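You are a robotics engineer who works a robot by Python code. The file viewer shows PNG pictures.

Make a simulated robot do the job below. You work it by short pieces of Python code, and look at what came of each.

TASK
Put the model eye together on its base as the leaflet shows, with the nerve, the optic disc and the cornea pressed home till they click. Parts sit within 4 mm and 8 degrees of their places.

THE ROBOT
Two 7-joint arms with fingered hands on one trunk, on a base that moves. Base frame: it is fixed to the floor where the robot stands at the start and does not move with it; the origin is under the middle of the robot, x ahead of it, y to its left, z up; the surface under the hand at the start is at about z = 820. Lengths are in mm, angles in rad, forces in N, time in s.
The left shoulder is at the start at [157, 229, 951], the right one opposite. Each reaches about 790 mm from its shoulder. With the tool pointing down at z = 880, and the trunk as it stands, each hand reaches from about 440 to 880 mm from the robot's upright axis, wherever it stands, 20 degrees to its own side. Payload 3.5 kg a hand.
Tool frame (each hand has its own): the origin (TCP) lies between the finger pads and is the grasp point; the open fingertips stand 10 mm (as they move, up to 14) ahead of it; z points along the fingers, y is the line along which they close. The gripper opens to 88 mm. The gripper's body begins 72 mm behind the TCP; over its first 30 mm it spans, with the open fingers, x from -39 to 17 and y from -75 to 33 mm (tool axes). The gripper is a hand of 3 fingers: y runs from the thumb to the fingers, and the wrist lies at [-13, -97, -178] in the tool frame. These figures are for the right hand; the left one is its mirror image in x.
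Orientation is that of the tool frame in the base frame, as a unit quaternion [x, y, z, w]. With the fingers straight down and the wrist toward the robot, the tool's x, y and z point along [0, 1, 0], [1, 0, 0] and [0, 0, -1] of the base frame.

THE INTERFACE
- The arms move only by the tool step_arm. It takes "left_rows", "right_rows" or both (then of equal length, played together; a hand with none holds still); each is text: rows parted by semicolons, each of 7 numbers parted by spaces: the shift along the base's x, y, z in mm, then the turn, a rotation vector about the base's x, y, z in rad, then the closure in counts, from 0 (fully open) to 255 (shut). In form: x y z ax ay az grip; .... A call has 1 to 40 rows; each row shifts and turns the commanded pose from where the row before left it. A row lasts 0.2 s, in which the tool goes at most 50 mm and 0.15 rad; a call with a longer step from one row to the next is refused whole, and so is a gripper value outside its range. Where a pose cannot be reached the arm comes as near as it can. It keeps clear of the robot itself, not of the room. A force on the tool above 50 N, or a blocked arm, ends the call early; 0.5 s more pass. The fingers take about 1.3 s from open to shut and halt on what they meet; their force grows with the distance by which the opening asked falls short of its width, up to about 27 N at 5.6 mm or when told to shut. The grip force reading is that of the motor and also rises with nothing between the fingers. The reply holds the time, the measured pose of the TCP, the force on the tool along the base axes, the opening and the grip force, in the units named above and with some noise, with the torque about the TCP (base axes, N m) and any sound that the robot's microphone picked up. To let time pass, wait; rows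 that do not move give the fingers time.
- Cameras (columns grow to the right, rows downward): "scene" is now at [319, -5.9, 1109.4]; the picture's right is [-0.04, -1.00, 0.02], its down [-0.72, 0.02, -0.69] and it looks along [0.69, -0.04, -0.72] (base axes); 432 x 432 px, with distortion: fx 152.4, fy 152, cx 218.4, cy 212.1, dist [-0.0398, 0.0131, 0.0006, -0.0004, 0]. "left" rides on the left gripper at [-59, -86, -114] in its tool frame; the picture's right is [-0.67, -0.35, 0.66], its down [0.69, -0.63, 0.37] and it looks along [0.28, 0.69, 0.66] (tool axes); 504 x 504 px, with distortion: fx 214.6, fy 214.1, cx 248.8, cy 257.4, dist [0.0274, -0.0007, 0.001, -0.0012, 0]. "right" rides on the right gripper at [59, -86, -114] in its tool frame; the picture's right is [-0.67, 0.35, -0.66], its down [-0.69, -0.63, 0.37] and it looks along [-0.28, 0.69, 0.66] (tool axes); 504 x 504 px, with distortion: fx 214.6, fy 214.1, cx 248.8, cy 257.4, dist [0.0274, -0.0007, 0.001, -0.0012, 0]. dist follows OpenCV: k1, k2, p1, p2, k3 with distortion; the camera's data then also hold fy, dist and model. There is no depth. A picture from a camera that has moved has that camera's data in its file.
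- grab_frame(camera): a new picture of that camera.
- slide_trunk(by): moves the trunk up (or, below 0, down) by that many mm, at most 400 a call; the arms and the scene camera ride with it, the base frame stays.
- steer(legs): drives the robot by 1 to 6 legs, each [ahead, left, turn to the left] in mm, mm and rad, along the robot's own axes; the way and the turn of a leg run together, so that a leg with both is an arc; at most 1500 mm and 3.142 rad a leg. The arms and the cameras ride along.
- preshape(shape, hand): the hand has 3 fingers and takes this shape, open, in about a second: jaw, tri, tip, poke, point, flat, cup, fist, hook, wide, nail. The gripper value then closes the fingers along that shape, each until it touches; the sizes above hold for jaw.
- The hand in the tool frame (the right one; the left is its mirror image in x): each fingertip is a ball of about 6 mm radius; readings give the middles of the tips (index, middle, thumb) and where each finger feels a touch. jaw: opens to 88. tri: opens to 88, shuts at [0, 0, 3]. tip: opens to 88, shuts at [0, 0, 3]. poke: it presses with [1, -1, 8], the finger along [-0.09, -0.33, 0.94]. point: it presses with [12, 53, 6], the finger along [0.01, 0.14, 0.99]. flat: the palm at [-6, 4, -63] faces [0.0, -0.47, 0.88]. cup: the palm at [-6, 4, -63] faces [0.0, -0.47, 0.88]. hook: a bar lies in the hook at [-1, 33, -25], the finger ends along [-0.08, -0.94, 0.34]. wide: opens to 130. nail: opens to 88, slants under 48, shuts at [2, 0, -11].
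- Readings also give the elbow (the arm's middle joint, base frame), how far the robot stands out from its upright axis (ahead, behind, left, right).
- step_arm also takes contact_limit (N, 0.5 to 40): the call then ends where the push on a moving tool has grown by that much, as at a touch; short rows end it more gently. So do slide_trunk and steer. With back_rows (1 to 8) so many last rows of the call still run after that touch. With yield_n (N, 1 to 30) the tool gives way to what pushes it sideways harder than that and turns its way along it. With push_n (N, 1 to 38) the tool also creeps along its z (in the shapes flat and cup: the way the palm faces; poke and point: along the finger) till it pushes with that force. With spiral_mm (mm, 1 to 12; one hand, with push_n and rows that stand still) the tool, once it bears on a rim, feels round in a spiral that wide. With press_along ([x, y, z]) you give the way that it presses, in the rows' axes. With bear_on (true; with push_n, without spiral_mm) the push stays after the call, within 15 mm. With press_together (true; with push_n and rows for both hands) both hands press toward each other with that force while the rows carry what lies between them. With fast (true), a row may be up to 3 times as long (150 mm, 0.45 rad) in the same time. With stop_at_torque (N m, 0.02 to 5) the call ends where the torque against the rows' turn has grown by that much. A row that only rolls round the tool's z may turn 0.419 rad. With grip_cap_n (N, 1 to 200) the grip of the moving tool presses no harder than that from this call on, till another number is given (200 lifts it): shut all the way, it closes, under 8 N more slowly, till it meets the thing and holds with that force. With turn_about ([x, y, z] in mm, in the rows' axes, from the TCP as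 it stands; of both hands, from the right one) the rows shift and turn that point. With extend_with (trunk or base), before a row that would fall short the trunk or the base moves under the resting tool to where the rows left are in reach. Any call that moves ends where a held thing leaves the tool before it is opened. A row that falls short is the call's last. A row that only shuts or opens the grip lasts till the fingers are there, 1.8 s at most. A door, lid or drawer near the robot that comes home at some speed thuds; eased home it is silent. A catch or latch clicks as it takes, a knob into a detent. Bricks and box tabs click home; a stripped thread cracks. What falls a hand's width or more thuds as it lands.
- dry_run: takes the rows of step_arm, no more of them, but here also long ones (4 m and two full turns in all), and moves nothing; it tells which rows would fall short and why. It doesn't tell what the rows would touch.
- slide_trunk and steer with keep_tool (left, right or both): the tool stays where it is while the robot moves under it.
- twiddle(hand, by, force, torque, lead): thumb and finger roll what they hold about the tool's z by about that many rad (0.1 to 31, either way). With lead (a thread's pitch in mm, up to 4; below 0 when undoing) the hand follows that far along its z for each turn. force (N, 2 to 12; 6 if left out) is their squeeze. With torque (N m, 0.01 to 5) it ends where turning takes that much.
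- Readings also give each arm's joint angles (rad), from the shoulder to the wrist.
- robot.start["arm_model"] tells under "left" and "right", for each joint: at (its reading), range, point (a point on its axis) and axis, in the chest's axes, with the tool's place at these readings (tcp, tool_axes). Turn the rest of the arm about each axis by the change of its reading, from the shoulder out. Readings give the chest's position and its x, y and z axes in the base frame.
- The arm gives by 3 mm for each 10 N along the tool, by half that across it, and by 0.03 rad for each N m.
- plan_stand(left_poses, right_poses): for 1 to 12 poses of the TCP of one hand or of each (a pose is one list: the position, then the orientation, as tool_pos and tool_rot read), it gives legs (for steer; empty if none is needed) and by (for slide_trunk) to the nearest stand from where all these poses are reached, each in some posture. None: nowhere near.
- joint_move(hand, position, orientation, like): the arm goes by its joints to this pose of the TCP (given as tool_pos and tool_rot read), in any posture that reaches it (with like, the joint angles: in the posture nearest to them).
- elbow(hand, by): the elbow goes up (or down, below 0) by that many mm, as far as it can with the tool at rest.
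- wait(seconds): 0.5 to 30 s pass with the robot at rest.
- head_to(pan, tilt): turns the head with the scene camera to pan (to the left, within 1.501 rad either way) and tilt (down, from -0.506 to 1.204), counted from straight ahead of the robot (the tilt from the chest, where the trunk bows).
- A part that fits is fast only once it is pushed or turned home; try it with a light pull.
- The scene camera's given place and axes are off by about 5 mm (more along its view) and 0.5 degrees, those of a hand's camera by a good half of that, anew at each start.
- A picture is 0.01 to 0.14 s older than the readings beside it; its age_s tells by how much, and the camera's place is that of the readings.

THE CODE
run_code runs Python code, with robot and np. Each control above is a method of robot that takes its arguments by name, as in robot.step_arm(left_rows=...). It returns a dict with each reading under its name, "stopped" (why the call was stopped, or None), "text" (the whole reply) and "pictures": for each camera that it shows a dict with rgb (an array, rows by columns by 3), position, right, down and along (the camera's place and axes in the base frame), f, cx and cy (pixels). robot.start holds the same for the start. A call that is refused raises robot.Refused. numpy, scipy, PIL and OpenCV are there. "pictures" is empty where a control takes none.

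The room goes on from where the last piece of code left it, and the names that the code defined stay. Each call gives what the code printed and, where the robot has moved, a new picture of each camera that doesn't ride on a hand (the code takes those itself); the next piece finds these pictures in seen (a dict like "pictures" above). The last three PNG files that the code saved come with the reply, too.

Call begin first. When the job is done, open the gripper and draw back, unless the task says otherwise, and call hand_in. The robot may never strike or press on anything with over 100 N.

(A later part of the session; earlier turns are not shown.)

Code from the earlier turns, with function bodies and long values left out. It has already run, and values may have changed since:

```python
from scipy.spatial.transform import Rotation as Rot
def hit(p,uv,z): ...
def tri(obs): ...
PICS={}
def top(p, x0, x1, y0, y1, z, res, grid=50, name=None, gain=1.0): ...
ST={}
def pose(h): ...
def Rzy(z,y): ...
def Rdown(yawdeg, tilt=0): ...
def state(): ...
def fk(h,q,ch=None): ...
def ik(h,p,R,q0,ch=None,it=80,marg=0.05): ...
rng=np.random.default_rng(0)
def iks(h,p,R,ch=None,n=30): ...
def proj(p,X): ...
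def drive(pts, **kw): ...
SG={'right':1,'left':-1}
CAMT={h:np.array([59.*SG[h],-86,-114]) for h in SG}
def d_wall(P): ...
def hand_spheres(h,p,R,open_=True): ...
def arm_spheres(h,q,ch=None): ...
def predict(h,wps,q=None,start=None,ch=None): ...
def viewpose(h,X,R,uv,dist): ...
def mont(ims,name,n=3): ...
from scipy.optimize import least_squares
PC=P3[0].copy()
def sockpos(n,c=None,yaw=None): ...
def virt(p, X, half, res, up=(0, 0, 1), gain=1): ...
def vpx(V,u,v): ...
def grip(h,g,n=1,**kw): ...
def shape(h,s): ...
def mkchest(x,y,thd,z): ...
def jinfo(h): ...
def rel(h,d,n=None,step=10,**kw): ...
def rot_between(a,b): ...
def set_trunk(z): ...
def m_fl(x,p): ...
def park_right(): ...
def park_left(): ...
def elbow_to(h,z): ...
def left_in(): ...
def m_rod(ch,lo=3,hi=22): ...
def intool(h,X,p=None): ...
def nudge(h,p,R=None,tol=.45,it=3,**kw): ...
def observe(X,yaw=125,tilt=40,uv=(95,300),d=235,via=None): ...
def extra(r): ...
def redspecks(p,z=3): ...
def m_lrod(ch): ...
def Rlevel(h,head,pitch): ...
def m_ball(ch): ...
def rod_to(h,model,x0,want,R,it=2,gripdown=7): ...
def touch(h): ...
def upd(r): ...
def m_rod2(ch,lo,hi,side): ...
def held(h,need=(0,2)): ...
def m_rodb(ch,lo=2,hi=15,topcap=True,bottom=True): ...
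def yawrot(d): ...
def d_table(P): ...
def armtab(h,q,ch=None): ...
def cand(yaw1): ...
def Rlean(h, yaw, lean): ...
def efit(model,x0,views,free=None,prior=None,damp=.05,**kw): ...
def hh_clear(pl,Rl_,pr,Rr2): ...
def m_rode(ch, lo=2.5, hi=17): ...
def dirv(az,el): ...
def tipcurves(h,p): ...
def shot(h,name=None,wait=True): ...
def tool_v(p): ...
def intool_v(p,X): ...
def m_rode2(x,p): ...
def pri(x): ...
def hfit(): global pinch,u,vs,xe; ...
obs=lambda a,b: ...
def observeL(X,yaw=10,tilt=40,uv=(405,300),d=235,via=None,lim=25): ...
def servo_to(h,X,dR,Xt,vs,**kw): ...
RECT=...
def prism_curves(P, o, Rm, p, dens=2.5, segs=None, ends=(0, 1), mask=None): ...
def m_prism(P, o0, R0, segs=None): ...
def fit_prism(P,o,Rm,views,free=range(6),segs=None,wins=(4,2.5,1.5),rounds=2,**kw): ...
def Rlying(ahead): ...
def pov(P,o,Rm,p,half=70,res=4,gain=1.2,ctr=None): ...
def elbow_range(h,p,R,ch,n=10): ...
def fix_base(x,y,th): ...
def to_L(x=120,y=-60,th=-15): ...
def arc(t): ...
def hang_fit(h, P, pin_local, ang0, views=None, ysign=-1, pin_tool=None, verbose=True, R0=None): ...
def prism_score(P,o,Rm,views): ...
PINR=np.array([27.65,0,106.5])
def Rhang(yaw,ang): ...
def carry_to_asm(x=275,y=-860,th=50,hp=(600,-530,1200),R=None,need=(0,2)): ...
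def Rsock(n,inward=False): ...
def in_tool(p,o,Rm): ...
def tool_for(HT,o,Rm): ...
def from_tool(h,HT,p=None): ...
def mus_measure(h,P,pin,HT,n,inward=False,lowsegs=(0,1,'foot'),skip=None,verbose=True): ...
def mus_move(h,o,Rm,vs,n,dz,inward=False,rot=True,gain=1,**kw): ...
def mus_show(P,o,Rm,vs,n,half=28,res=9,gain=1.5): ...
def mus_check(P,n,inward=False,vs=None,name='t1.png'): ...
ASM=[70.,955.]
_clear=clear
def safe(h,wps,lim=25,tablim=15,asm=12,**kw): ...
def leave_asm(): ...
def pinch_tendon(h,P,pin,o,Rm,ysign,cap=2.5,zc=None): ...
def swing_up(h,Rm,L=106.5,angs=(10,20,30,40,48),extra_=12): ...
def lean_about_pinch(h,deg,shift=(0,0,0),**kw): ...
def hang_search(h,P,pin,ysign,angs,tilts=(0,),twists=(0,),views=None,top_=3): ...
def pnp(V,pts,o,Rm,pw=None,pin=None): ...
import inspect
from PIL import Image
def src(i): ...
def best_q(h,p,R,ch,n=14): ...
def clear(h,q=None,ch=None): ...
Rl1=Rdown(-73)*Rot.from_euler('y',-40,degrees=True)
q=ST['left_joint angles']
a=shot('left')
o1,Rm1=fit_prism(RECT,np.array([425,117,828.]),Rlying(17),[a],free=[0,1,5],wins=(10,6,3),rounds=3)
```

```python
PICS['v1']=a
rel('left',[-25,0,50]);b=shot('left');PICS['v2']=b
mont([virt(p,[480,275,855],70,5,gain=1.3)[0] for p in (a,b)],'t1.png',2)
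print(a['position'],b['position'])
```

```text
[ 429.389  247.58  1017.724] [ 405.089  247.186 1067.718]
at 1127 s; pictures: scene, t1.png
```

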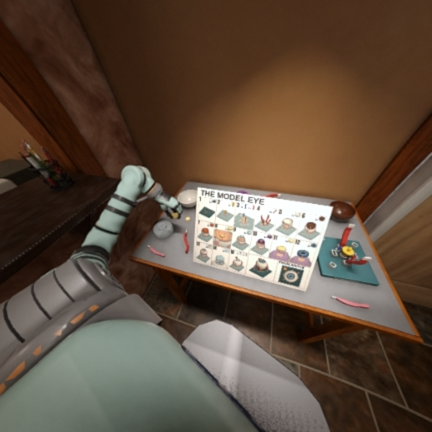

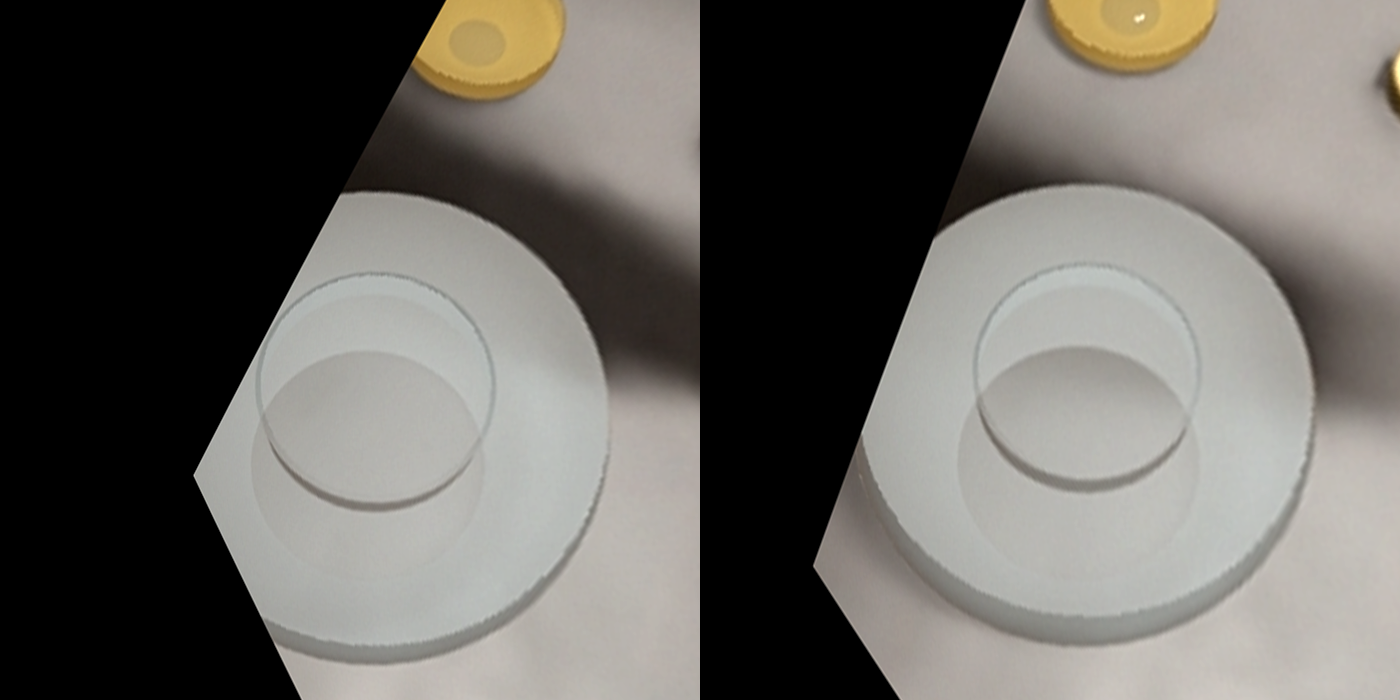

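```python
Va=virt(a,[480,275,855],70,5)[1];Vb=virt(b,[480,275,855],70,5)[1]
def fit_circle_px(obs,x0,zfix=None):
    # obs: list of (V,[(u,v)..]); horizontal circle x,y,z,r
    def res(x):
        z=x[2] if zfix is None else zfix;out=[]
        for V,pts in obs:
            for u,v in pts:
                p,o_,ex,ey,rs=V;W=o_+ex*(u+.5)/rs+ey*(v+.5)/rs;d=W-p['position'];H=p['position']+d*(z-p['position'][2])/d[2]
                out.append(np.hypot(*(H[:2]-x[:2]))-x[3])
        return np.array(out)
    s=least_squares(res,x0);x=s.x.copy()
    if zfix is not None: x[2]=zfix
    return x.round(1),np.abs(s.fun).max().round(2)
print('knob',fit_circle_px([(Va,[(375,272),(257,380),(495,380),(378,503),(290,305),(460,305)]),(Vb,[(388,263),(274,370),(500,370),(388,480),(310,292),(465,292)])],[480,275,870,19]))
print('rim',fit_circle_px([(Va,[(370,192),(608,420),(375,646),(520,250),(540,580)]),(Vb,[(390,185),(613,400),(385,616),(163,430),(535,240),(540,555)])],[480,275,860,45]))
print('bottom',fit_circle_px([(Va,[(368,351),(251,465),(484,465),(368,580)]),(Vb,[(380,346),(258,460),(499,460),(378,577)])],[480,275,820,25],zfix=820))
print([(k,type(v)) for k,v in PICS.items()])
ks=[k for k,v in PICS.items() if isinstance(v,dict) and 'rgb' in v and (np.array([480,275,855])-v['position'])@v['along']>0 and np.all(np.abs(proj(v,np.array([480,275,855.]))-v['rgb'].shape[0]/2)<v['rgb'].shape[0]/2)]
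print([(k,PICS[k]['position'].round()) for k in ks])
mont([virt(PICS[k],[480,275,855],70,3,gain=1.3)[0] for k in ks[:8]],'t1.png',4)
```

```text
knob (array([467.5, 263.5, 887.4,  19.1]), np.float64(0.6))
rim (array([466.7, 263.5, 879.9,  39.1]), np.float64(1.39))
bottom (array([469.6, 264.3, 820. ,  27. ]), np.float64(0.96))
[('a_scene', <class 'dict'>), ('a_left', <class 'dict'>), ('a_right', <class 'dict'>), ('lf0', <class 'dict'>), ('lf05', <class 'dict'>), ('lf04', <class 'dict'>), ('lf03', <class 'dict'>), ('lf02', <class 'dict'>), ('lf01', <class 'dict'>), ('lf00', <class 'dict'>), ('lf10', <class 'dict'>), ('lf11', <class 'dict'>), ('lf12', <class 'dict'>), ('lf13', <class 'dict'>), ('lf14', <class 'dict'>), ('lf15', <class 'dict'>), ('lf24', <class 'dict'>), ('lf23', <class 'dict'>), ('lf22', <class 'dict'>), ('lf21', <class 'dict'>), ('lf20', <class 'dict'>), ('s1', <class 'dict'>), ('h1.2', <class 'dict'>), ('h0', <class 'dict'>), ('h-1.2', <class 'dict'>), ('side1', <class 'dict'>), ('cr0', <class 'dict'>), ('cr1', <class 'dict'>), ('cr2', <class 'dict'>), ('cr3', <class 'dict'>), ('cr4', <class 'dict'>), ('cr5', <class 'dict'>), ('cr6', <class 'dict'>), ('cr7', <class 'dict'>), ('cr8', <class 'dict'>), ('cl0', <class 'dict'>), ('cl1', <class 'dict'>), ('cl2', <class 'dict'>), ('cl3', <class 'dict'>), ('cl4', <class 'dict'>), ('cl5', <class 'dict'>), ('cl7', <class 'dict'>), ('cl8', <class 'dict'>), ('cl9', <class 'dict'>), ('rk1', <class 'dict'>), ('rk2', <class 'dict'>), ('c1', <class 'dict'>), ('l1', <class 'dict'>), ('l2', <class 'dict'>), ('l3', <class 'dict'>), ('l4', <class 'dict'>), ('l5', <class 'dict'>), ('l6', <class 'dict'>), ('n1', <class 'dict'>), ('n2', <class 'dict'>), ('n3', <class 'dict'>), ('f1', <class 'dict'>), ('f3', <class 'dict'>), ('f2',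 <class 'dict'>), ('f4', <class 'dict'>), ('f5', <class 'dict'>), ('f6', <class 'dict'>), ('f7', <class 'dict'>), ('f8', <class 'dict'>), ('v1', <class 'dict'>), ('v2', <class 'dict'>)]
[('a_scene', array([ 110.,   -7., 1509.])), ('a_left', array([ 383.,  -64., 1504.])), ('h1.2', array([  42.,   75., 1470.])), ('h0', array([  68.,   -2., 1441.])), ('side1', array([ 357., -597., 1297.])), ('cr0', array([ 593., -497., 1095.])), ('cr1', array([ 692., -609., 1080.])), ('cr2', array([ 667., -507., 1102.])), ('cr3', array([ 659., -663., 1047.])), ('cr4', array([ 516., -571., 1072.])), ('cr8', array([ 686., -759., 1047.])), ('cl3', array([ 515., -584., 1090.])), ('cl4', array([ 596., -525., 1122.])), ('cl5', array([ 523., -569., 1120.])), ('cl7', array([ 596., -622., 1093.])), ('cl8', array([ 365., -493., 1056.])), ('rk1', array([ 711., -416., 1089.])), ('rk2', array([ 774., -531., 1122.])), ('c1', array([ 156., -189., 1402.])), ('l1', array([ 368.,   24., 1298.])), ('f1', array([ 711., -449., 1118.])), ('f3', array([ 317., -694., 1315.])), ('f2', array([ 484., -727., 1168.])), ('f4', array([ 133., -431., 1382.])), ('f5', array([ 384., -667., 1258.])), ('v1', array([ 429.,  248., 1018.])), ('v2', array([ 405.,  247., 1068.]))]
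at 1127 s; pictures: t1.png
```

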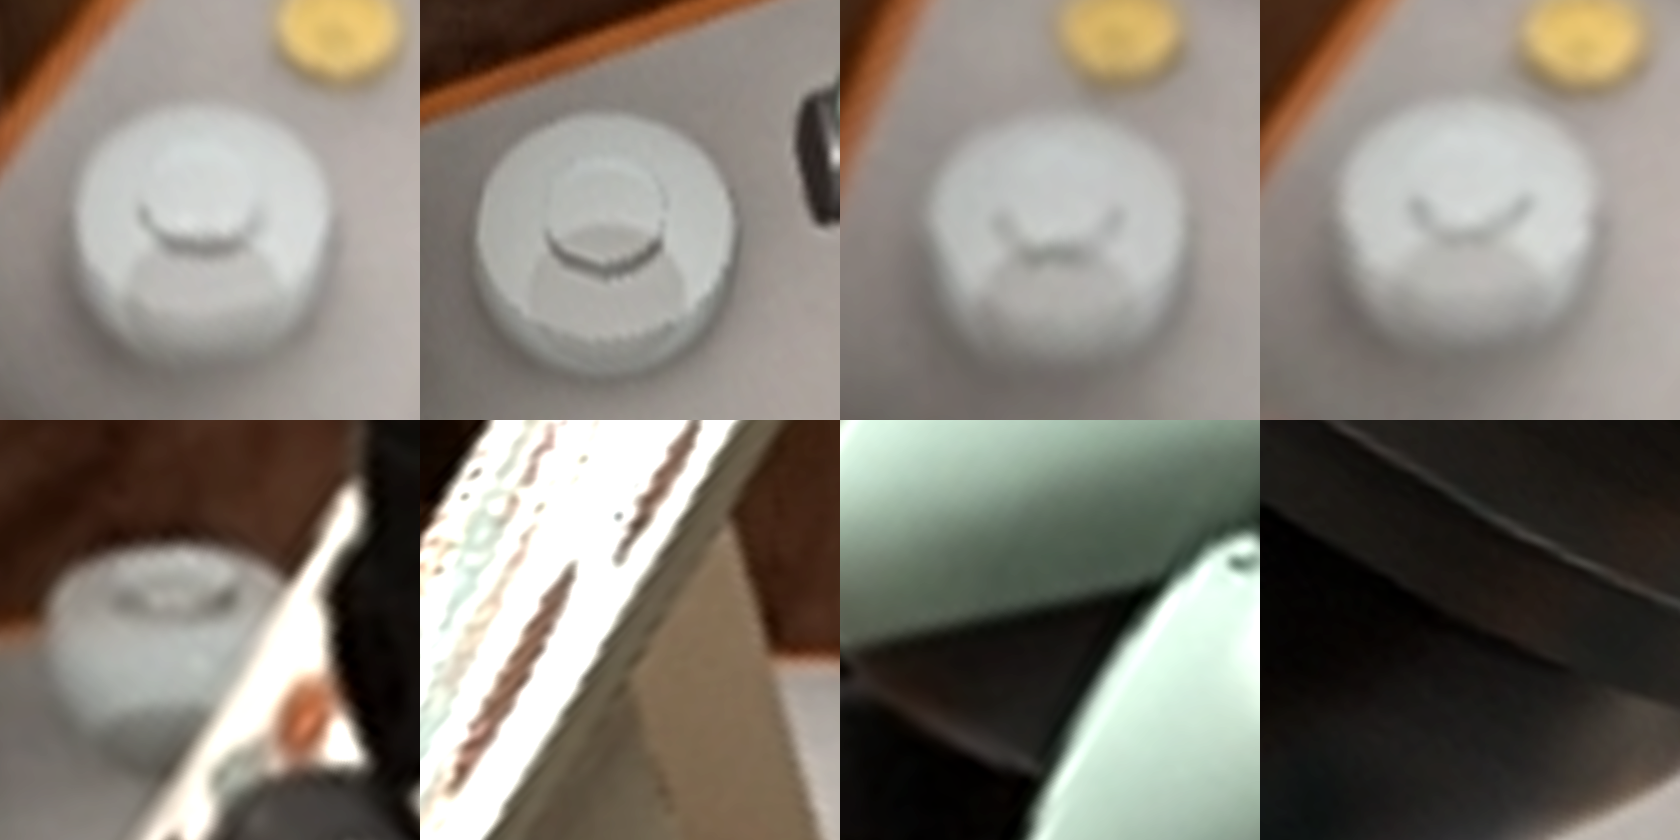

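```python
X=o1+Rm1@PINR;Rp=Rzy([0,0,-1],-Rm1[:,0])
safe('left',[([X[0],X[1],880],Rp)])
o1,Rm1=pinch_tendon('left',RECT,PINR,o1,Rm1,-1)
swing_up('left',Rm1);jinfo('left')
o,Rm,vs=hang_fit('left',RECT,PINR,[-25,-35,-45,-55],ysign=-1)
Image.fromarray(pov(RECT,o,Rm,vs[0],res=4)).save('t1.png')
```

```text
fit [ 0.  0.  0.  0.  0. -0.] n 110 med 0.28 sd [0.14 0.21 0.15]
[ 0.468  0.356 22.701]
STOPPED: stopped in row 7 (left hand): the force on the tool changed by as much as was asked; the commanded pose now lies on the row's line, as far along as the tool got
left pos [514.2, 167.3, 829.6] F [0.6, -0.4, 0.7] T [0.05, 0.02, 0.0] open 15.8 gf 0.0 tips [[0.5, 13.9, 4.1], [8.2, -3.3, -39.9], [0.0, -16.3, 2.6]]
   open 0.1 gf 2.9 F [-0.6, 0.3, 0.3] tips [[-0.9, 6.2, 4.2], [7.8, -2.1, -42.4], [-0.6, -7.4, 3.4]] touch [[-1.6, 1.8, 4.1], None, [-0.4, -4.6, 4.5]]
   open 0.1 gf 2.5 F [-0.3, -0.4, -0.1] tips [[-0.9, 6.2, 4.2], [7.8, -3.0, -43.1], [-0.6, -7.4, 3.4]] touch [[-0.7, 2.4, 3.5], None, [0.0, -3.9, 3.1]]
left pos [476.1, 155.9, 919.5] q [0.033, 0.81, 0.487, 1.848, 2.218, -2.164, -0.25] elb [193.4, 247.0, 984.5] {'leaf': 23, 'wall': 407, 'tab': 106, 'counter': 96, 'asm': 512}
score 37.2 foot dir in tool: about y -58.0, toward y -4.7 pinch local [ 30.132  -0.131 109.727] foot [391.61  108.639 856.82 ]
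at 1140 s; pictures: scene, t1.png
```

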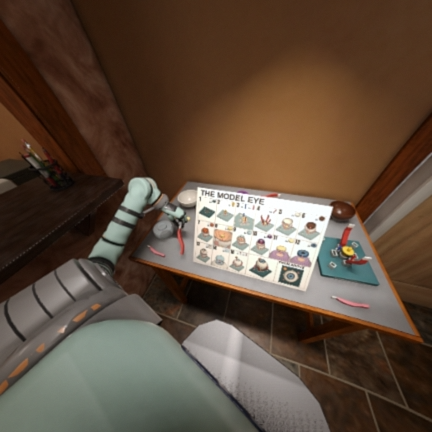

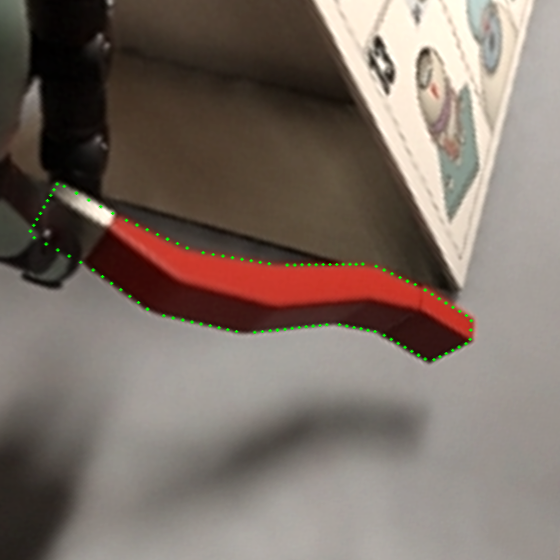

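```python
Rp=pose('left')[1]
safe('left',[([485,185,960],Rp),([520,195,1080],Rdown(-70)),([560,180,1200],Rdown(-60)),([620,150,1240],Rdown(-30))],step=15,astep=.05,lim=12);held('left');jinfo('left')
o,Rm,vs=hang_fit('left',RECT,PINR,[-35,-45,-55,-65],ysign=-1)
p0,R0=pose('left')
for d in (-25,-45):
    R1=R0*Rot.from_euler('y',d,degrees=True);print(d,predict('left',[(p0,R1)]))
```

```text
open 0.1 gf 2.3 F [0.6, 0.0, -0.5] tips [[-0.9, 6.2, 4.2], [7.8, -3.0, -43.1], [-0.6, -7.4, 3.4]] touch [[-0.7, 2.7, 2.7], None, [-0.5, -3.1, 2.5]]
left pos [618.3, 149.6, 1237.5] q [1.045, 1.459, -0.183, 1.435, 2.248, -2.007, 0.576] elb [324.1, 268.6, 1236.3] {'leaf': 169, 'wall': 263, 'tab': 321, 'counter': 162, 'asm': 587}
score 45.9 foot dir in tool: about y -37.9, toward y -5.9 pinch local [ 27.841  -3.237 108.455] foot [ 595.854   79.405 1149.901]
-25 ({'leaf': 167, 'wall': 252, 'tab': 321, 'counter': 166, 'asm': 585, 'err': 0.0}, array([ 1.124,  1.395, -0.248,  1.102,  2.568, -2.104,  0.64 ]))
-45 ({'leaf': 167, 'wall': 245, 'tab': 322, 'counter': 167, 'asm': 585, 'err': 0.0}, array([ 1.153,  1.342, -0.291,  0.859,  2.843, -2.2  ,  0.735]))
at 1149 s; pictures: scene
```

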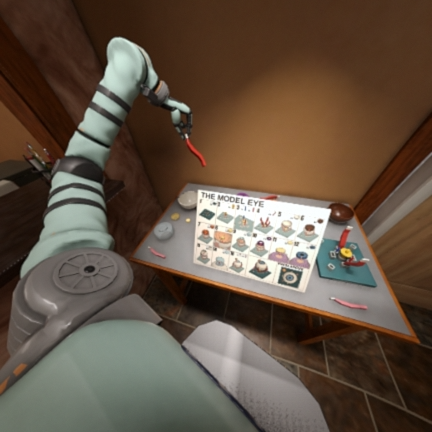

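```python
lean_about_pinch('left',-32,(-10,10,0))
o,Rm,vs=hang_search('left',RECT,PINR,-1,range(-39,12,3),range(-15,10,4),(0,),top_=3)
grip('left',255,n=3,grip_cap_n=9);touch('left')
o,Rm,vs=hang_fit('left',RECT,PINR,0,R0=Rm)
Image.fromarray(pov(RECT,o,Rm,vs[0],res=4)).save('t1.png')
```

```text
open 0.1 gf 2.7 F [-0.2, 0.0, 0.3] tips [[-0.9, 6.2, 4.2], [7.8, -3.0, -43.1], [-0.6, -7.4, 3.4]] touch [[-0.6, 2.0, 3.1], None, [0.5, -2.3, 3.1]]
score 48.9 foot dir in tool: about y -27.3, toward y -5.7 pinch local [ 30.236  -0.548 109.095] foot [ 573.898   66.125 1180.936]
   open 0.1 gf 9.0 F [0.9, -0.5, 0.4] tips [[-0.9, 5.3, 3.7], [8.1, -3.2, -46.1], [-0.9, -6.9, 2.7]] touch [[-1.6, 1.8, 2.9], None, [-0.7, -2.7, 2.7]]
score 51.2 foot dir in tool: about y -25.8, toward y -6.2 pinch local [ 29.214  -1.243 108.217] foot [ 573.808   68.293 1178.214]
at 1154 s; pictures: scene, t1.png
```

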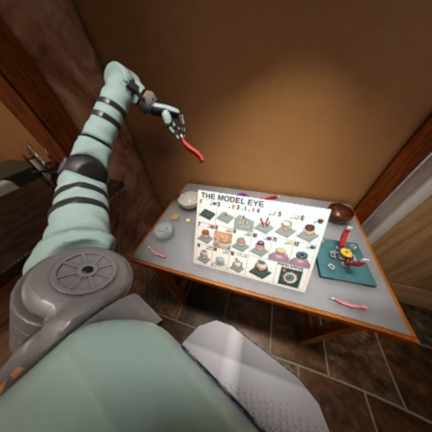

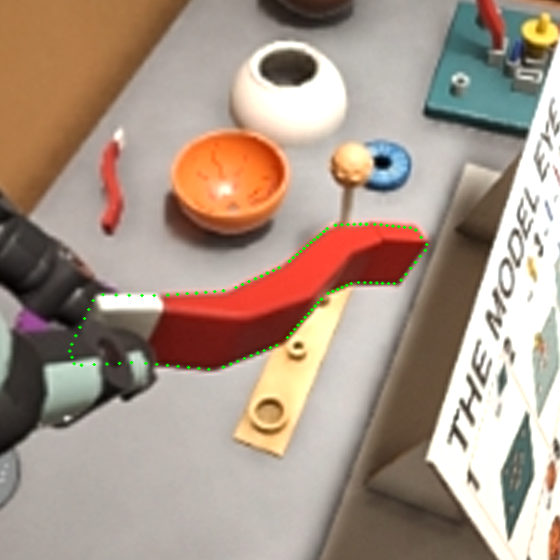

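```python
HT=in_tool(vs[0],o,Rm);PIN1=np.array([28.5,0,108.])
safe('left',[([640,110,1250],Rhang(-20,-10))],step=20,astep=.06);held('left')
spE=sockpos('E');p1,R1=tool_for(HT,spE+[0,0,-18],Rsock('E'));print(p1,R1.as_matrix().round(2))
for st in [(450,-930,85),(520,-920,90),(600,-900,100),(680,-900,110),(700,-880,120),(600,-950,110),(500,-950,100),(650,-950,130)]:
  for z in (1120,1185):
    ch=mkchest(*st,z)
    print(st,z,best_q('left',p1,R1,ch,20),best_q('left',p1+[0,0,100],R1,ch,20))
```

```text
open 0.1 gf 9.1 F [-0.4, -0.9, -0.4] tips [[-0.9, 5.3, 3.7], [7.6, -1.3, -49.1], [-0.9, -6.9, 2.7]] touch [[-1.0, 1.5, 3.3], None, [-1.8, -2.7, 3.5]]
[ 635.148 -533.129  951.532] [[-0.87 -0.21 -0.45]
 [-0.23  0.97  0.  ]
 [ 0.43  0.11 -0.9 ]]
(450, -930, 85) 1120 (0.15, 146) (0.29, 142)
(450, -930, 85) 1185 (0.06, 146) (0.19, 142)
(520, -920, 90) 1120 (0.34, 146) (0.29, 142)
(520, -920, 90) 1185 (0.21, 146) (0.34, 142)
(600, -900, 100) 1120 (0.25, 146) (0.35, 142)
(600, -900, 100) 1185 (0.05, 146) None
(680, -900, 110) 1120 (0.23, 146) (0.49, 142)
(680, -900, 110) 1185 (0.38, 146) (0.51, 142)
(700, -880, 120) 1120 (0.34, 146) (0.42, 142)
(700, -880, 120) 1185 None (0.05, 142)
(600, -950, 110) 1120 (0.08, 146) (0.38, 142)
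(600, -950, 110) 1185 (0.05, 146) (0.29, 142)
(500, -950, 100) 1120 (0.08, 146) (0.18, 142)
(500, -950, 100) 1185 None (0.08, 142)
(650, -950, 130) 1120 (0.05, 146) (0.18, 142)
(650, -950, 130) 1185 None (0.14, 142)
at 1158 s; pictures: scene
```

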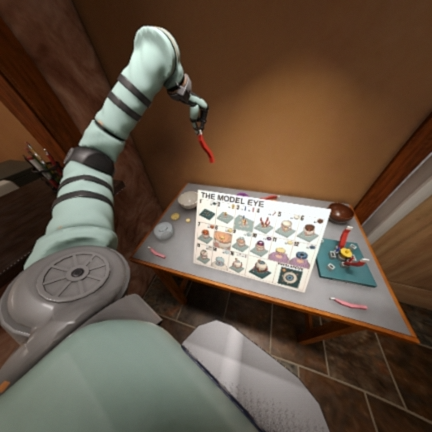

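```python
OTH={'left':'right','right':'left'}
def aa_clear(h,q,qo,ch=None):
    A,ra=arm_spheres(h,q,ch);B,rb=arm_spheres(OTH[h],qo,ch)
    D=np.linalg.norm(A[:,None]-B[None],axis=2)-ra[:,None]-rb[None];return float(D.min())
def los(c,X,P,r):
    d=X-c;L=np.linalg.norm(d);d=d/L;t=np.clip((P-c)@d,0,L-12);return float((np.linalg.norm(c+t[:,None]*d-P,axis=1)-r).min())
def find_obs(h,X,qo,ch=None,n=300,elev=(20,55),dist=(170,280),minang=45,q0=None,top_=4,az=None,lim=25,aalim=25,asm=25):
    # poses of hand h whose camera sees X; qo: joint angles of the working arm
    X=np.array(X,float);po,Ro,_,_=fk(OTH[h],qo,ch);co=po+Ro@CAMT[OTH[h]];vo=(co-X)/np.linalg.norm(co-X)
    B,rb=arm_spheres(OTH[h],qo,ch);out=[];hd=np.degrees(np.arctan2(*(ch[1] if ch else np.array(ST['chest axes']).T)[[1,0],0]))
    q0=np.array(ST[h+'_joint angles'] if q0 is None else q0)
    k=0;tries=0
    while k<n and tries<60000:
        tries+=1
        yaw=hd+SG[h]*rng.uniform(-30,110);tilt=rng.uniform(0,60);lean=rng.uniform(-30,30);R=Rdown(yaw,tilt)*Rot.from_euler('y',lean,degrees=True)
        uv=(rng.uniform(60,200),rng.uniform(90,420)) if rng.random()<.7 else (rng.uniform(60,330),rng.uniform(70,170))
        if h=='left': uv=(500-uv[0],uv[1])
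        d=rng.uniform(*dist);p=viewpose(h,X,R,uv,d);c=p+R.apply(CAMT[h]);v=(c-X)/d;el=np.degrees(np.arcsin(v[2]));ang=np.degrees(np.arccos(v@vo))
        a_=np.degrees(np.arctan2(v[1],v[0]))
        if not elev[0]<el<elev[1] or ang<minang or ang>180-minang or p[2]<935: continue
        if az is not None and abs((a_-az[0]+180)%360-180)>az[1]: continue
        if los(c,X,B[4:],rb[4:])<5: continue
        A,ra=hand_spheres(h,p,R.as_matrix(),False)
        if (np.linalg.norm(A[:,None]-B[None],axis=2)-ra[:,None]-rb[None]).min()<aalim: continue
        k+=1
        q,e,_=ik(h,p,R,q0,ch,it=25,marg=.15)
        if e>3e-3: continue
        cl=clear(h,q,ch);aa=aa_clear(h,q,qo,ch)
        if min(cl['leaf'],cl['wall'],cl['counter'])<lim or cl['asm']<asm or cl['tab']<70 or aa<aalim: continue
        sc=min(aa,60)+min(cl['wall'],cl['leaf'],70)+min(ang,75)-d*.2-np.hypot(uv[0]-250,uv[1]-257)*.08
        out.append((sc,p,R,q,dict(yaw=round(yaw),tilt=round(tilt),lean=round(lean),uv=np.round(uv),d=round(d),el=round(el),az=round(a_),ang=round(ang),aa=round(aa),**cl)))
    out.sort(key=lambda x:-x[0])
    for o_ in out[:top_]: print(round(o_[0]),o_[1].round(),o_[4])
    return out
print(SG)
for st in [(450,-930,85),(500,-920,92)]:
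    ch=mkchest(*st,1120);s=[s for s in iks('left',p1+[0,0,20],R1,ch,25) if s[1][5]<.2];print(st,s[0][0],s[0][1].round(2),s[0][2].round())
    out=find_obs('right',spE,s[0][1],ch,n=250)
```

```text
{'right': 1, 'left': -1}
(450, -930, 85) 0.22105802562500096 [ 2.16 -0.18 -1.55  1.05  2.37 -2.51  2.73] [ 443. -626. 1189.]
code159:18: RuntimeWarning: invalid value encountered in arcsin
  d=rng.uniform(*dist);p=viewpose(h,X,R,uv,d);c=p+R.apply(CAMT[h]);v=(c-X)/d;el=np.degrees(np.arcsin(v[2]));ang=np.degrees(np.arccos(v@vo))
code159:18: RuntimeWarning: invalid value encountered in arccos
  d=rng.uniform(*dist);p=viewpose(h,X,R,uv,d);c=p+R.apply(CAMT[h]);v=(c-X)/d;el=np.degrees(np.arcsin(v[2]));ang=np.degrees(np.arccos(v@vo))
(500, -920, 92) 0.2710711830340147 [ 2.21 -0.13 -1.55  1.27  2.35 -2.43  2.73] [ 449. -617. 1208.]
at 1158 s; pictures: none, as the robot has not moved
```

```python
ims=[top(PICS[k],400,1060,-700,-100,820,1.2) for k in ('f3','f5','side1')]
mont(ims,'t1.png',3)
print(RECT)
```

```text
{'inn': array([[  0. ,  -3.9],
       [ 19. ,  -3.9],
       [ 35.5,  -1.6],
       [ 61.2,  15.1],
       [ 81.1,  23.7],
       [ 99.1,  25.6],
       [113. ,  25.6]]), 'out': array([[  0. ,   3.9],
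       [ 19. ,   3.9],
       [ 33.5,   9.1],
       [ 57.8,  25.7],
       [ 80.7,  32.8],
       [ 99.1,  29.7],
       [113. ,  29.7]]), 'w': 16.0}
at 1158 s; pictures: none, as the robot has not moved
```

View t1.png

```text
The path t1.png is not an absolute path, it should start with `/`. Maybe you meant /t1.png?
```

```python
import os
print(os.getcwd(),[i.shape for i in ims]);Image.fromarray(np.hstack(ims[:2])).save('t2.png')
```

```text
/workdir/runs/start0 [(792, 720, 3), (792, 720, 3), (792, 720, 3)]
at 1158 s; pictures: t2.png
```

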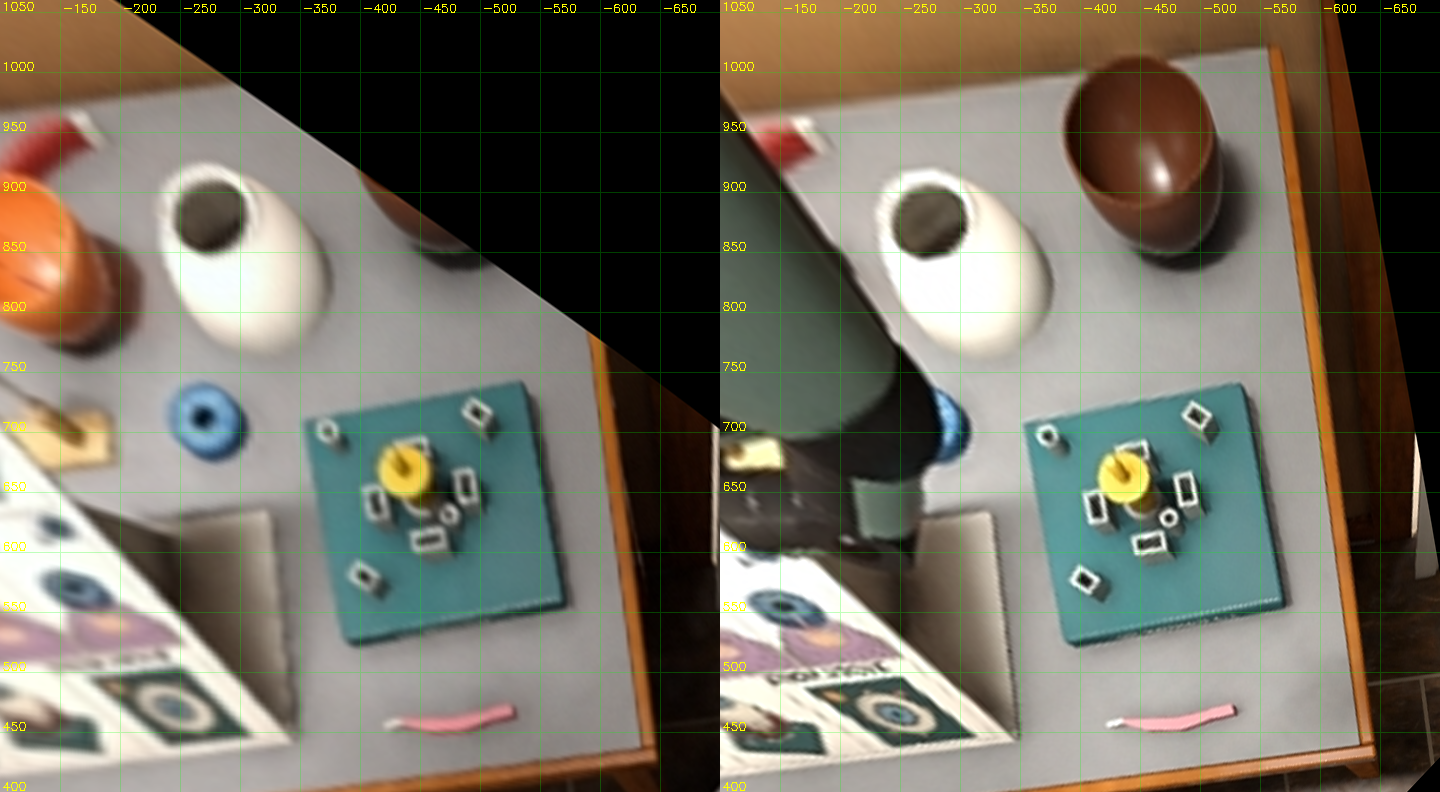

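```python
carry_to_asm(R=Rhang(10,-20))
upd(robot.head_to(pan=-.9,tilt=.5));s1=shot('scene');PICS['d1']=s1
Image.fromarray(s1['rgb']).resize((1080,1080),Image.LANCZOS).save('t1.png');print(s1['position']);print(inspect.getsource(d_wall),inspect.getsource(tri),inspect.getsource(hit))
```

```text
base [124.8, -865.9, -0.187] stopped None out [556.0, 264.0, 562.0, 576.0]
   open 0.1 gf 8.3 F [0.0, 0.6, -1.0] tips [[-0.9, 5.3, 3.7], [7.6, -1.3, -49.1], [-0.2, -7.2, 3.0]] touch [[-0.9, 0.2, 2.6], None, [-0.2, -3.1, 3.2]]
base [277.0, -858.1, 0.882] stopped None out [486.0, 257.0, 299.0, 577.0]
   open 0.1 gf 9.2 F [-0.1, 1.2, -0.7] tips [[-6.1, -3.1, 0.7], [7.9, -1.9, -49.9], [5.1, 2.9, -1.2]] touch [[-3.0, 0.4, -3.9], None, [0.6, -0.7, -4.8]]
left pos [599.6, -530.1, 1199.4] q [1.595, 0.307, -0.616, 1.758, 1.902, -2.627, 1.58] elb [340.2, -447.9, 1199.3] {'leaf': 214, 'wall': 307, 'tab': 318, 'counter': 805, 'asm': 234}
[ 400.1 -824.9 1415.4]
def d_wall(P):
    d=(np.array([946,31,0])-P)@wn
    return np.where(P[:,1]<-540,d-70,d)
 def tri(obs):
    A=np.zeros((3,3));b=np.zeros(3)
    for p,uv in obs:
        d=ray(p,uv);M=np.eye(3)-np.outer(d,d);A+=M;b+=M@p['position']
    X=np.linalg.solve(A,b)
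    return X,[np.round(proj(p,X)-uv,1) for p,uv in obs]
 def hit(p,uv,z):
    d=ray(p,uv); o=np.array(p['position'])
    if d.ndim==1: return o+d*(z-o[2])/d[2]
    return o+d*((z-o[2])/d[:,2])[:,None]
at 1183 s; pictures: scene, t1.png
```

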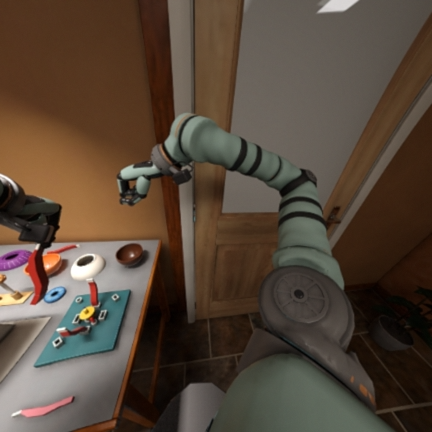

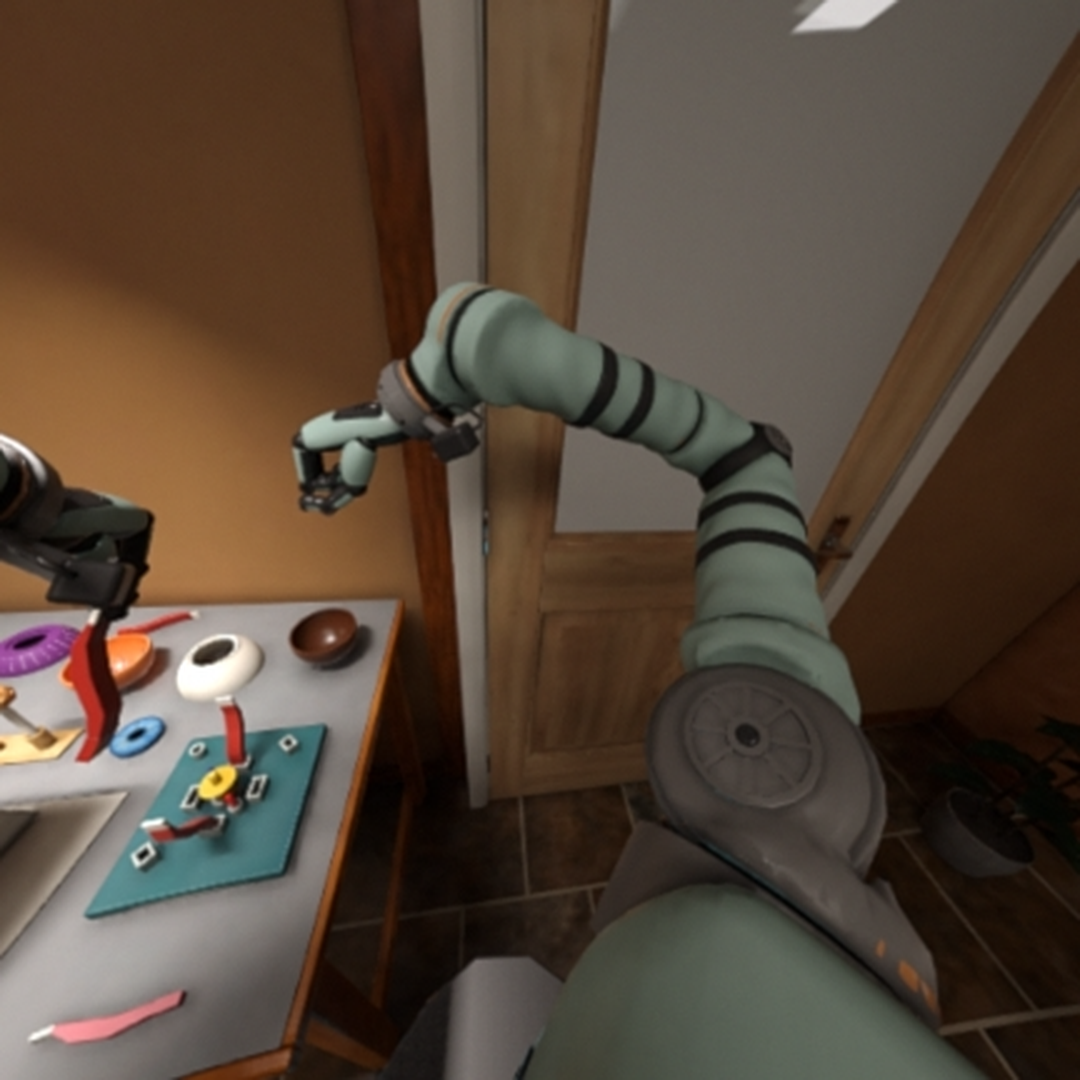

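```python
state();touch('left');a=shot('left');b=shot('right');pp,RR=pose('left')
mont([virt(a,pp+[0,0,-45],80,4,gain=1.4)[0],virt(b,pp+[0,0,-45],80,4,gain=1.4)[0]],'t1.png',2)
for uv in [(480,808),(520,795),(640,780),(940,712)]: print(hit(s1,np.array(uv)/2.5,0).round())
```

```text
open 0.1 gf 9.1 F [0.5, 0.4, 0.5] tips [[-6.1, -3.1, 0.7], [7.9, -1.9, -49.9], [5.1, 2.9, -1.2]] touch [[-2.8, 0.3, -3.7], None, [0.7, -0.8, -4.2]]
[ 940. -729.    0.]
[ 981. -856.    0.]
[ 1036. -1274.     0.]
[ 1331. -2697.     0.]
at 1184 s; pictures: scene, t1.png
```

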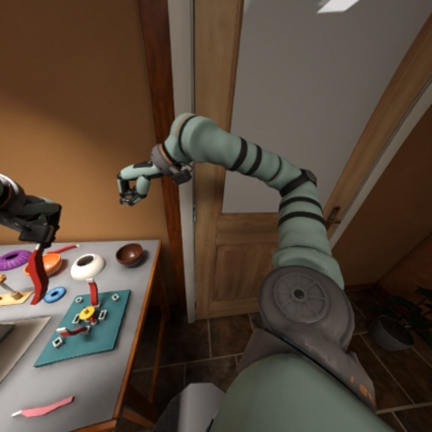

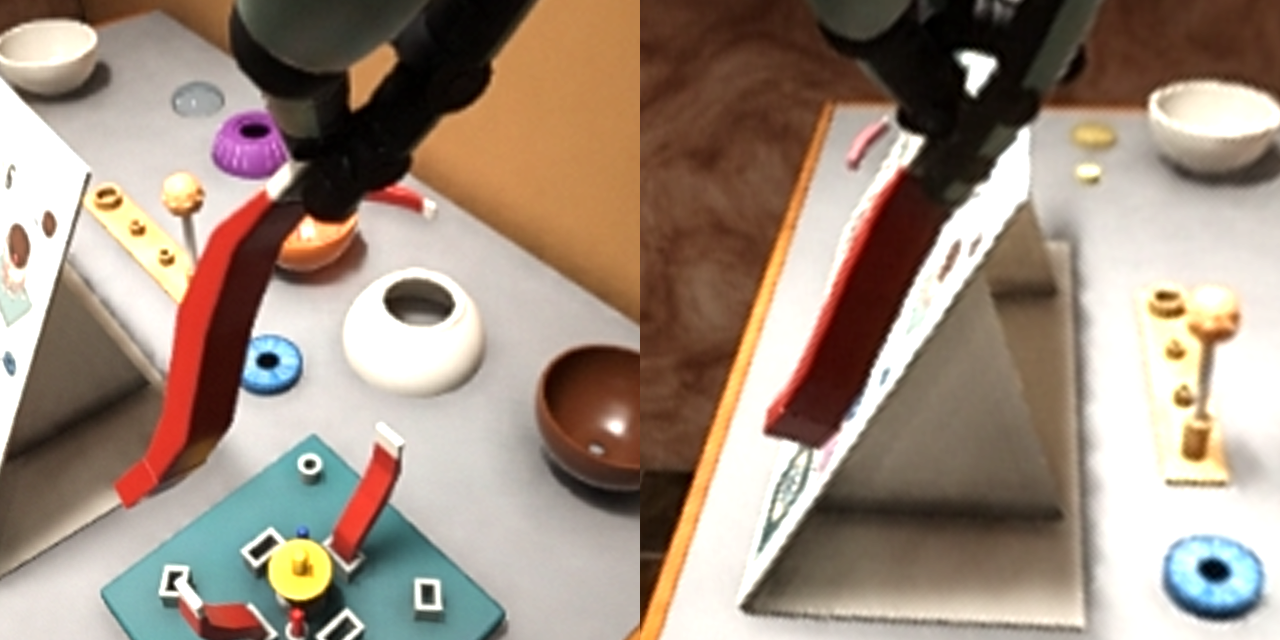

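```python
pw=pp+RR.apply([-1,0,-4]);C=[]
for yw in range(0,360,15):
  for ax in range(-40,41,8):
    for ay in range(-40,41,8):
        R_=(Rot.from_euler('xy',[ax,ay],degrees=True)*Rot.from_euler('z',yw,degrees=True)).as_matrix()
        o_=pw-R_@[27.65,0,107];C.append((np.linalg.norm(proj(a,o_)-vpx(virt(a,pp+[0,0,-45],80,1)[1],128/4,497/4)[1]) if False else 0,o_,R_))
Va=virt(a,pp+[0,0,-45],80,4)[1];Vb=virt(b,pp+[0,0,-45],80,4)[1]
F,e=tri([vpx(Va,126,497),vpx(Vb,160,432)]);print('foot',F,e)
C=[(np.linalg.norm(c[1]-F),c[1],c[2]) for c in C];C=[c for c in C if c[0]<16];print(len(C))
C=sorted([(prism_score(RECT,c[1],c[2],[a,b]),c[1],c[2]) for c in C],key=lambda c:-c[0])
best=None
for sc,o_,R_ in C[:6]:
    o_,R_=fit_prism(RECT,o_,R_,[a,b],wins=(8,5,3),rounds=3,verbose=False);sc=prism_score(RECT,o_,R_,[a,b]);print(round(sc,1),o_.round(),R_[:,0].round(2),R_[:,2].round(2))
    if best is None or sc>best[0]: best=(sc,o_,R_)
_,o,Rm=best;print('pinch local',Rm.T@(pw-o));print((RR.inv().as_matrix()@Rm).round(2))
mont([pov(RECT,o,Rm,p,half=80,res=4) for p in (a,b)],'t1.png',2)
```

```text
foot [ 545.174 -508.648 1090.88 ] [array([-2.9, -1.1]), array([-1.9, -0.1])]
0
Traceback (most recent call last):
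  File "code164", line 15, in <module>
    _,o,Rm=best;print('pinch local',Rm.T@(pw-o));print((RR.inv().as_matrix()@Rm).round(2))
    ^^^^^^
TypeError: cannot unpack non-iterable NoneType object
at 1184 s; pictures: none, as the robot has not moved
```

```python
Tn,e=tri([vpx(Va,283,200),vpx(Vb,288,186)]);print('tendon',Tn,e,np.linalg.norm(Tn-F),pp,a['position'],b['position'])
d=(Tn-F)/np.linalg.norm(Tn-F);dl=np.array([27.65,0,99.1]);dl/=np.linalg.norm(dl);R0_=rot_between(dl,d);C=[]
for yw in range(0,360,10):
    R_=(Rot.from_rotvec(d*np.radians(yw))*R0_).as_matrix();o_=(Tn+F)/2-R_@[13.8,0,49.5];C.append((prism_score(RECT,o_,R_,[a,b]),o_,R_))
C.sort(key=lambda c:-c[0]);best=None
for sc,o_,R_ in C[:6]:
    o_,R_=fit_prism(RECT,o_,R_,[a,b],wins=(8,5,3),rounds=3,verbose=False);sc=prism_score(RECT,o_,R_,[a,b]);print(round(sc,1),o_.round(),R_[:,0].round(2),R_[:,2].round(2))
    if best is None or sc>best[0]: best=(sc,o_,R_)
_,o,Rm=best;print('pinch local',Rm.T@(pw-o));print((RR.inv().as_matrix()@Rm).round(2))
mont([pov(RECT,o,Rm,p,half=80,res=4) for p in (a,b)],'t1.png',2)
```

```text
tendon [ 592.201 -527.491 1190.932] [array([1.7, 0.1]), array([ 1. , -0.4])] 112.14692337573797 [ 599.7 -530.2 1199.4] [ 532.294 -640.584 1288.035] [ 642.141 -768.722 1317.671]
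23.1 [ 544. -511. 1096.] [-0.27 -0.9   0.34] [0.55 0.15 0.82]
35.3 [ 548. -518. 1104.] [-0.09  0.89  0.46] [ 0.5  -0.35  0.79]
22.5 [ 543. -512. 1093.] [-0.28 -0.88  0.39] [0.56 0.19 0.81]
35.3 [ 548. -518. 1104.] [-0.09  0.89  0.46] [ 0.5  -0.35  0.79]
22.5 [ 543. -512. 1093.] [-0.28 -0.87  0.4 ] [0.56 0.19 0.81]
26.0 [ 545. -515. 1101.] [-0.29  0.8   0.53] [ 0.59 -0.29  0.75]
pinch local [ 27.484   0.602 109.41 ]
[[ 0.99  0.   -0.14]
 [ 0.06 -0.9   0.44]
 [-0.12 -0.44 -0.89]]
at 1184 s; pictures: t1.png
```

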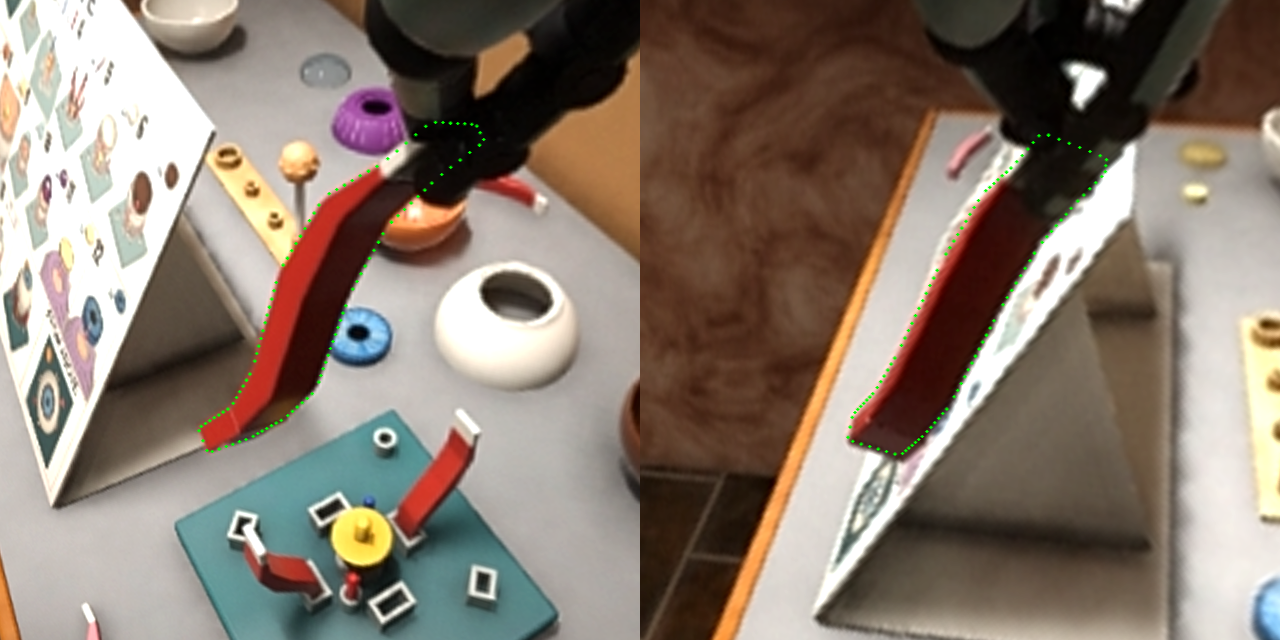

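```python
HT=in_tool(a,o,Rm);PIN1=np.array([27.6,0,109.4]);upd(robot.head_to(pan=0,tilt=.7))
spW=sockpos('W');p1,R1=tool_for(HT,spW+[0,0,40],Rsock('W'));print(p1,R1.as_matrix().round(2))
w,qw=predict('left',[(p1+[0,0,110],R1),(p1,R1),(p1-[0,0,58],R1)]);print(w,qw.round(2))
w,qw=predict('left',[(p1+[0,0,110],R1),(p1,R1),(p1-[0,0,35],R1)])
out=find_obs('right',spW+[0,0,10],qw,n=200,top_=6,elev=(15,55),dist=(170,300))
```

```text
[ 613.741 -408.021 1003.333] [[-0.18  0.87  0.46]
 [ 0.97  0.23 -0.04]
 [-0.14  0.44 -0.89]]
{'leaf': 26, 'wall': 326, 'tab': 52, 'counter': 781, 'asm': -5, 'err': 0.001} [ 0.59  0.06 -0.13  1.69  0.96 -1.3   0.13]
143 [ 739. -468.  948.] {'yaw': 112, 'tilt': 56, 'lean': 1, 'uv': array([ 71., 277.]), 'd': 236, 'el': 18, 'az': -56, 'ang': 83, 'aa': 61, 'leaf': 184, 'wall': 75, 'tab': 79, 'counter': 896, 'asm': 39}
142 [ 754. -498.  944.] {'yaw': 111, 'tilt': 45, 'lean': -24, 'uv': array([ 70., 185.]), 'd': 236, 'el': 18, 'az': -68, 'ang': 77, 'aa': 85, 'leaf': 203, 'wall': 132, 'tab': 104, 'counter': 922, 'asm': 40}
138 [ 753. -493.  957.] {'yaw': 101, 'tilt': 44, 'lean': 7, 'uv': array([ 80., 264.]), 'd': 267, 'el': 26, 'az': -60, 'ang': 75, 'aa': 84, 'leaf': 205, 'wall': 85, 'tab': 119, 'counter': 915, 'asm': 52}
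137 [ 784. -478.  953.] {'yaw': 130, 'tilt': 8, 'lean': -19, 'uv': array([171., 158.]), 'd': 286, 'el': 34, 'az': -48, 'ang': 74, 'aa': 84, 'leaf': 189, 'wall': 76, 'tab': 147, 'counter': 903, 'asm': 49}
136 [ 777. -470.  959.] {'yaw': 125, 'tilt': 12, 'lean': -21, 'uv': array([144., 155.]), 'd': 272, 'el': 36, 'az': -51, 'ang': 72, 'aa': 76, 'leaf': 185, 'wall': 92, 'tab': 151, 'counter': 891, 'asm': 50}
135 [ 739. -532.  964.] {'yaw': 117, 'tilt': 44, 'lean': -24, 'uv': array([ 97., 225.]), 'd': 278, 'el': 20, 'az': -71, 'ang': 73, 'aa': 98, 'leaf': 214, 'wall': 114, 'tab': 125, 'counter': 950, 'asm': 42}
at 1186 s; pictures: scene
```

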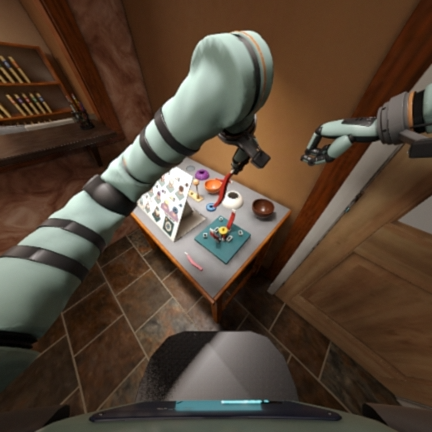

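```python
safe('left',[(p1+[-10,-25,110],R1),(p1+[0,0,20],R1)],step=12,astep=.04);held('left');jinfo('left')
out=find_obs('right',spW+[0,0,10],qw,n=250,top_=6,elev=(22,62),dist=(170,320),az=(20,35))
```

```text
open 0.1 gf 8.8 F [0.3, -0.3, 0.2] tips [[-6.5, -4.2, 1.4], [7.9, -1.9, -49.9], [4.9, 3.9, -1.5]] touch [[-3.4, -0.8, -5.2], None, [0.7, -0.9, -4.7]]
left pos [612.4, -408.2, 1025.2] q [0.754, 0.262, -0.236, 1.801, 1.075, -1.422, 0.463] elb [222.3, -481.5, 971.3] {'leaf': 41, 'wall': 331, 'tab': 91, 'counter': 786, 'asm': 40}
at 1192 s; pictures: scene
```

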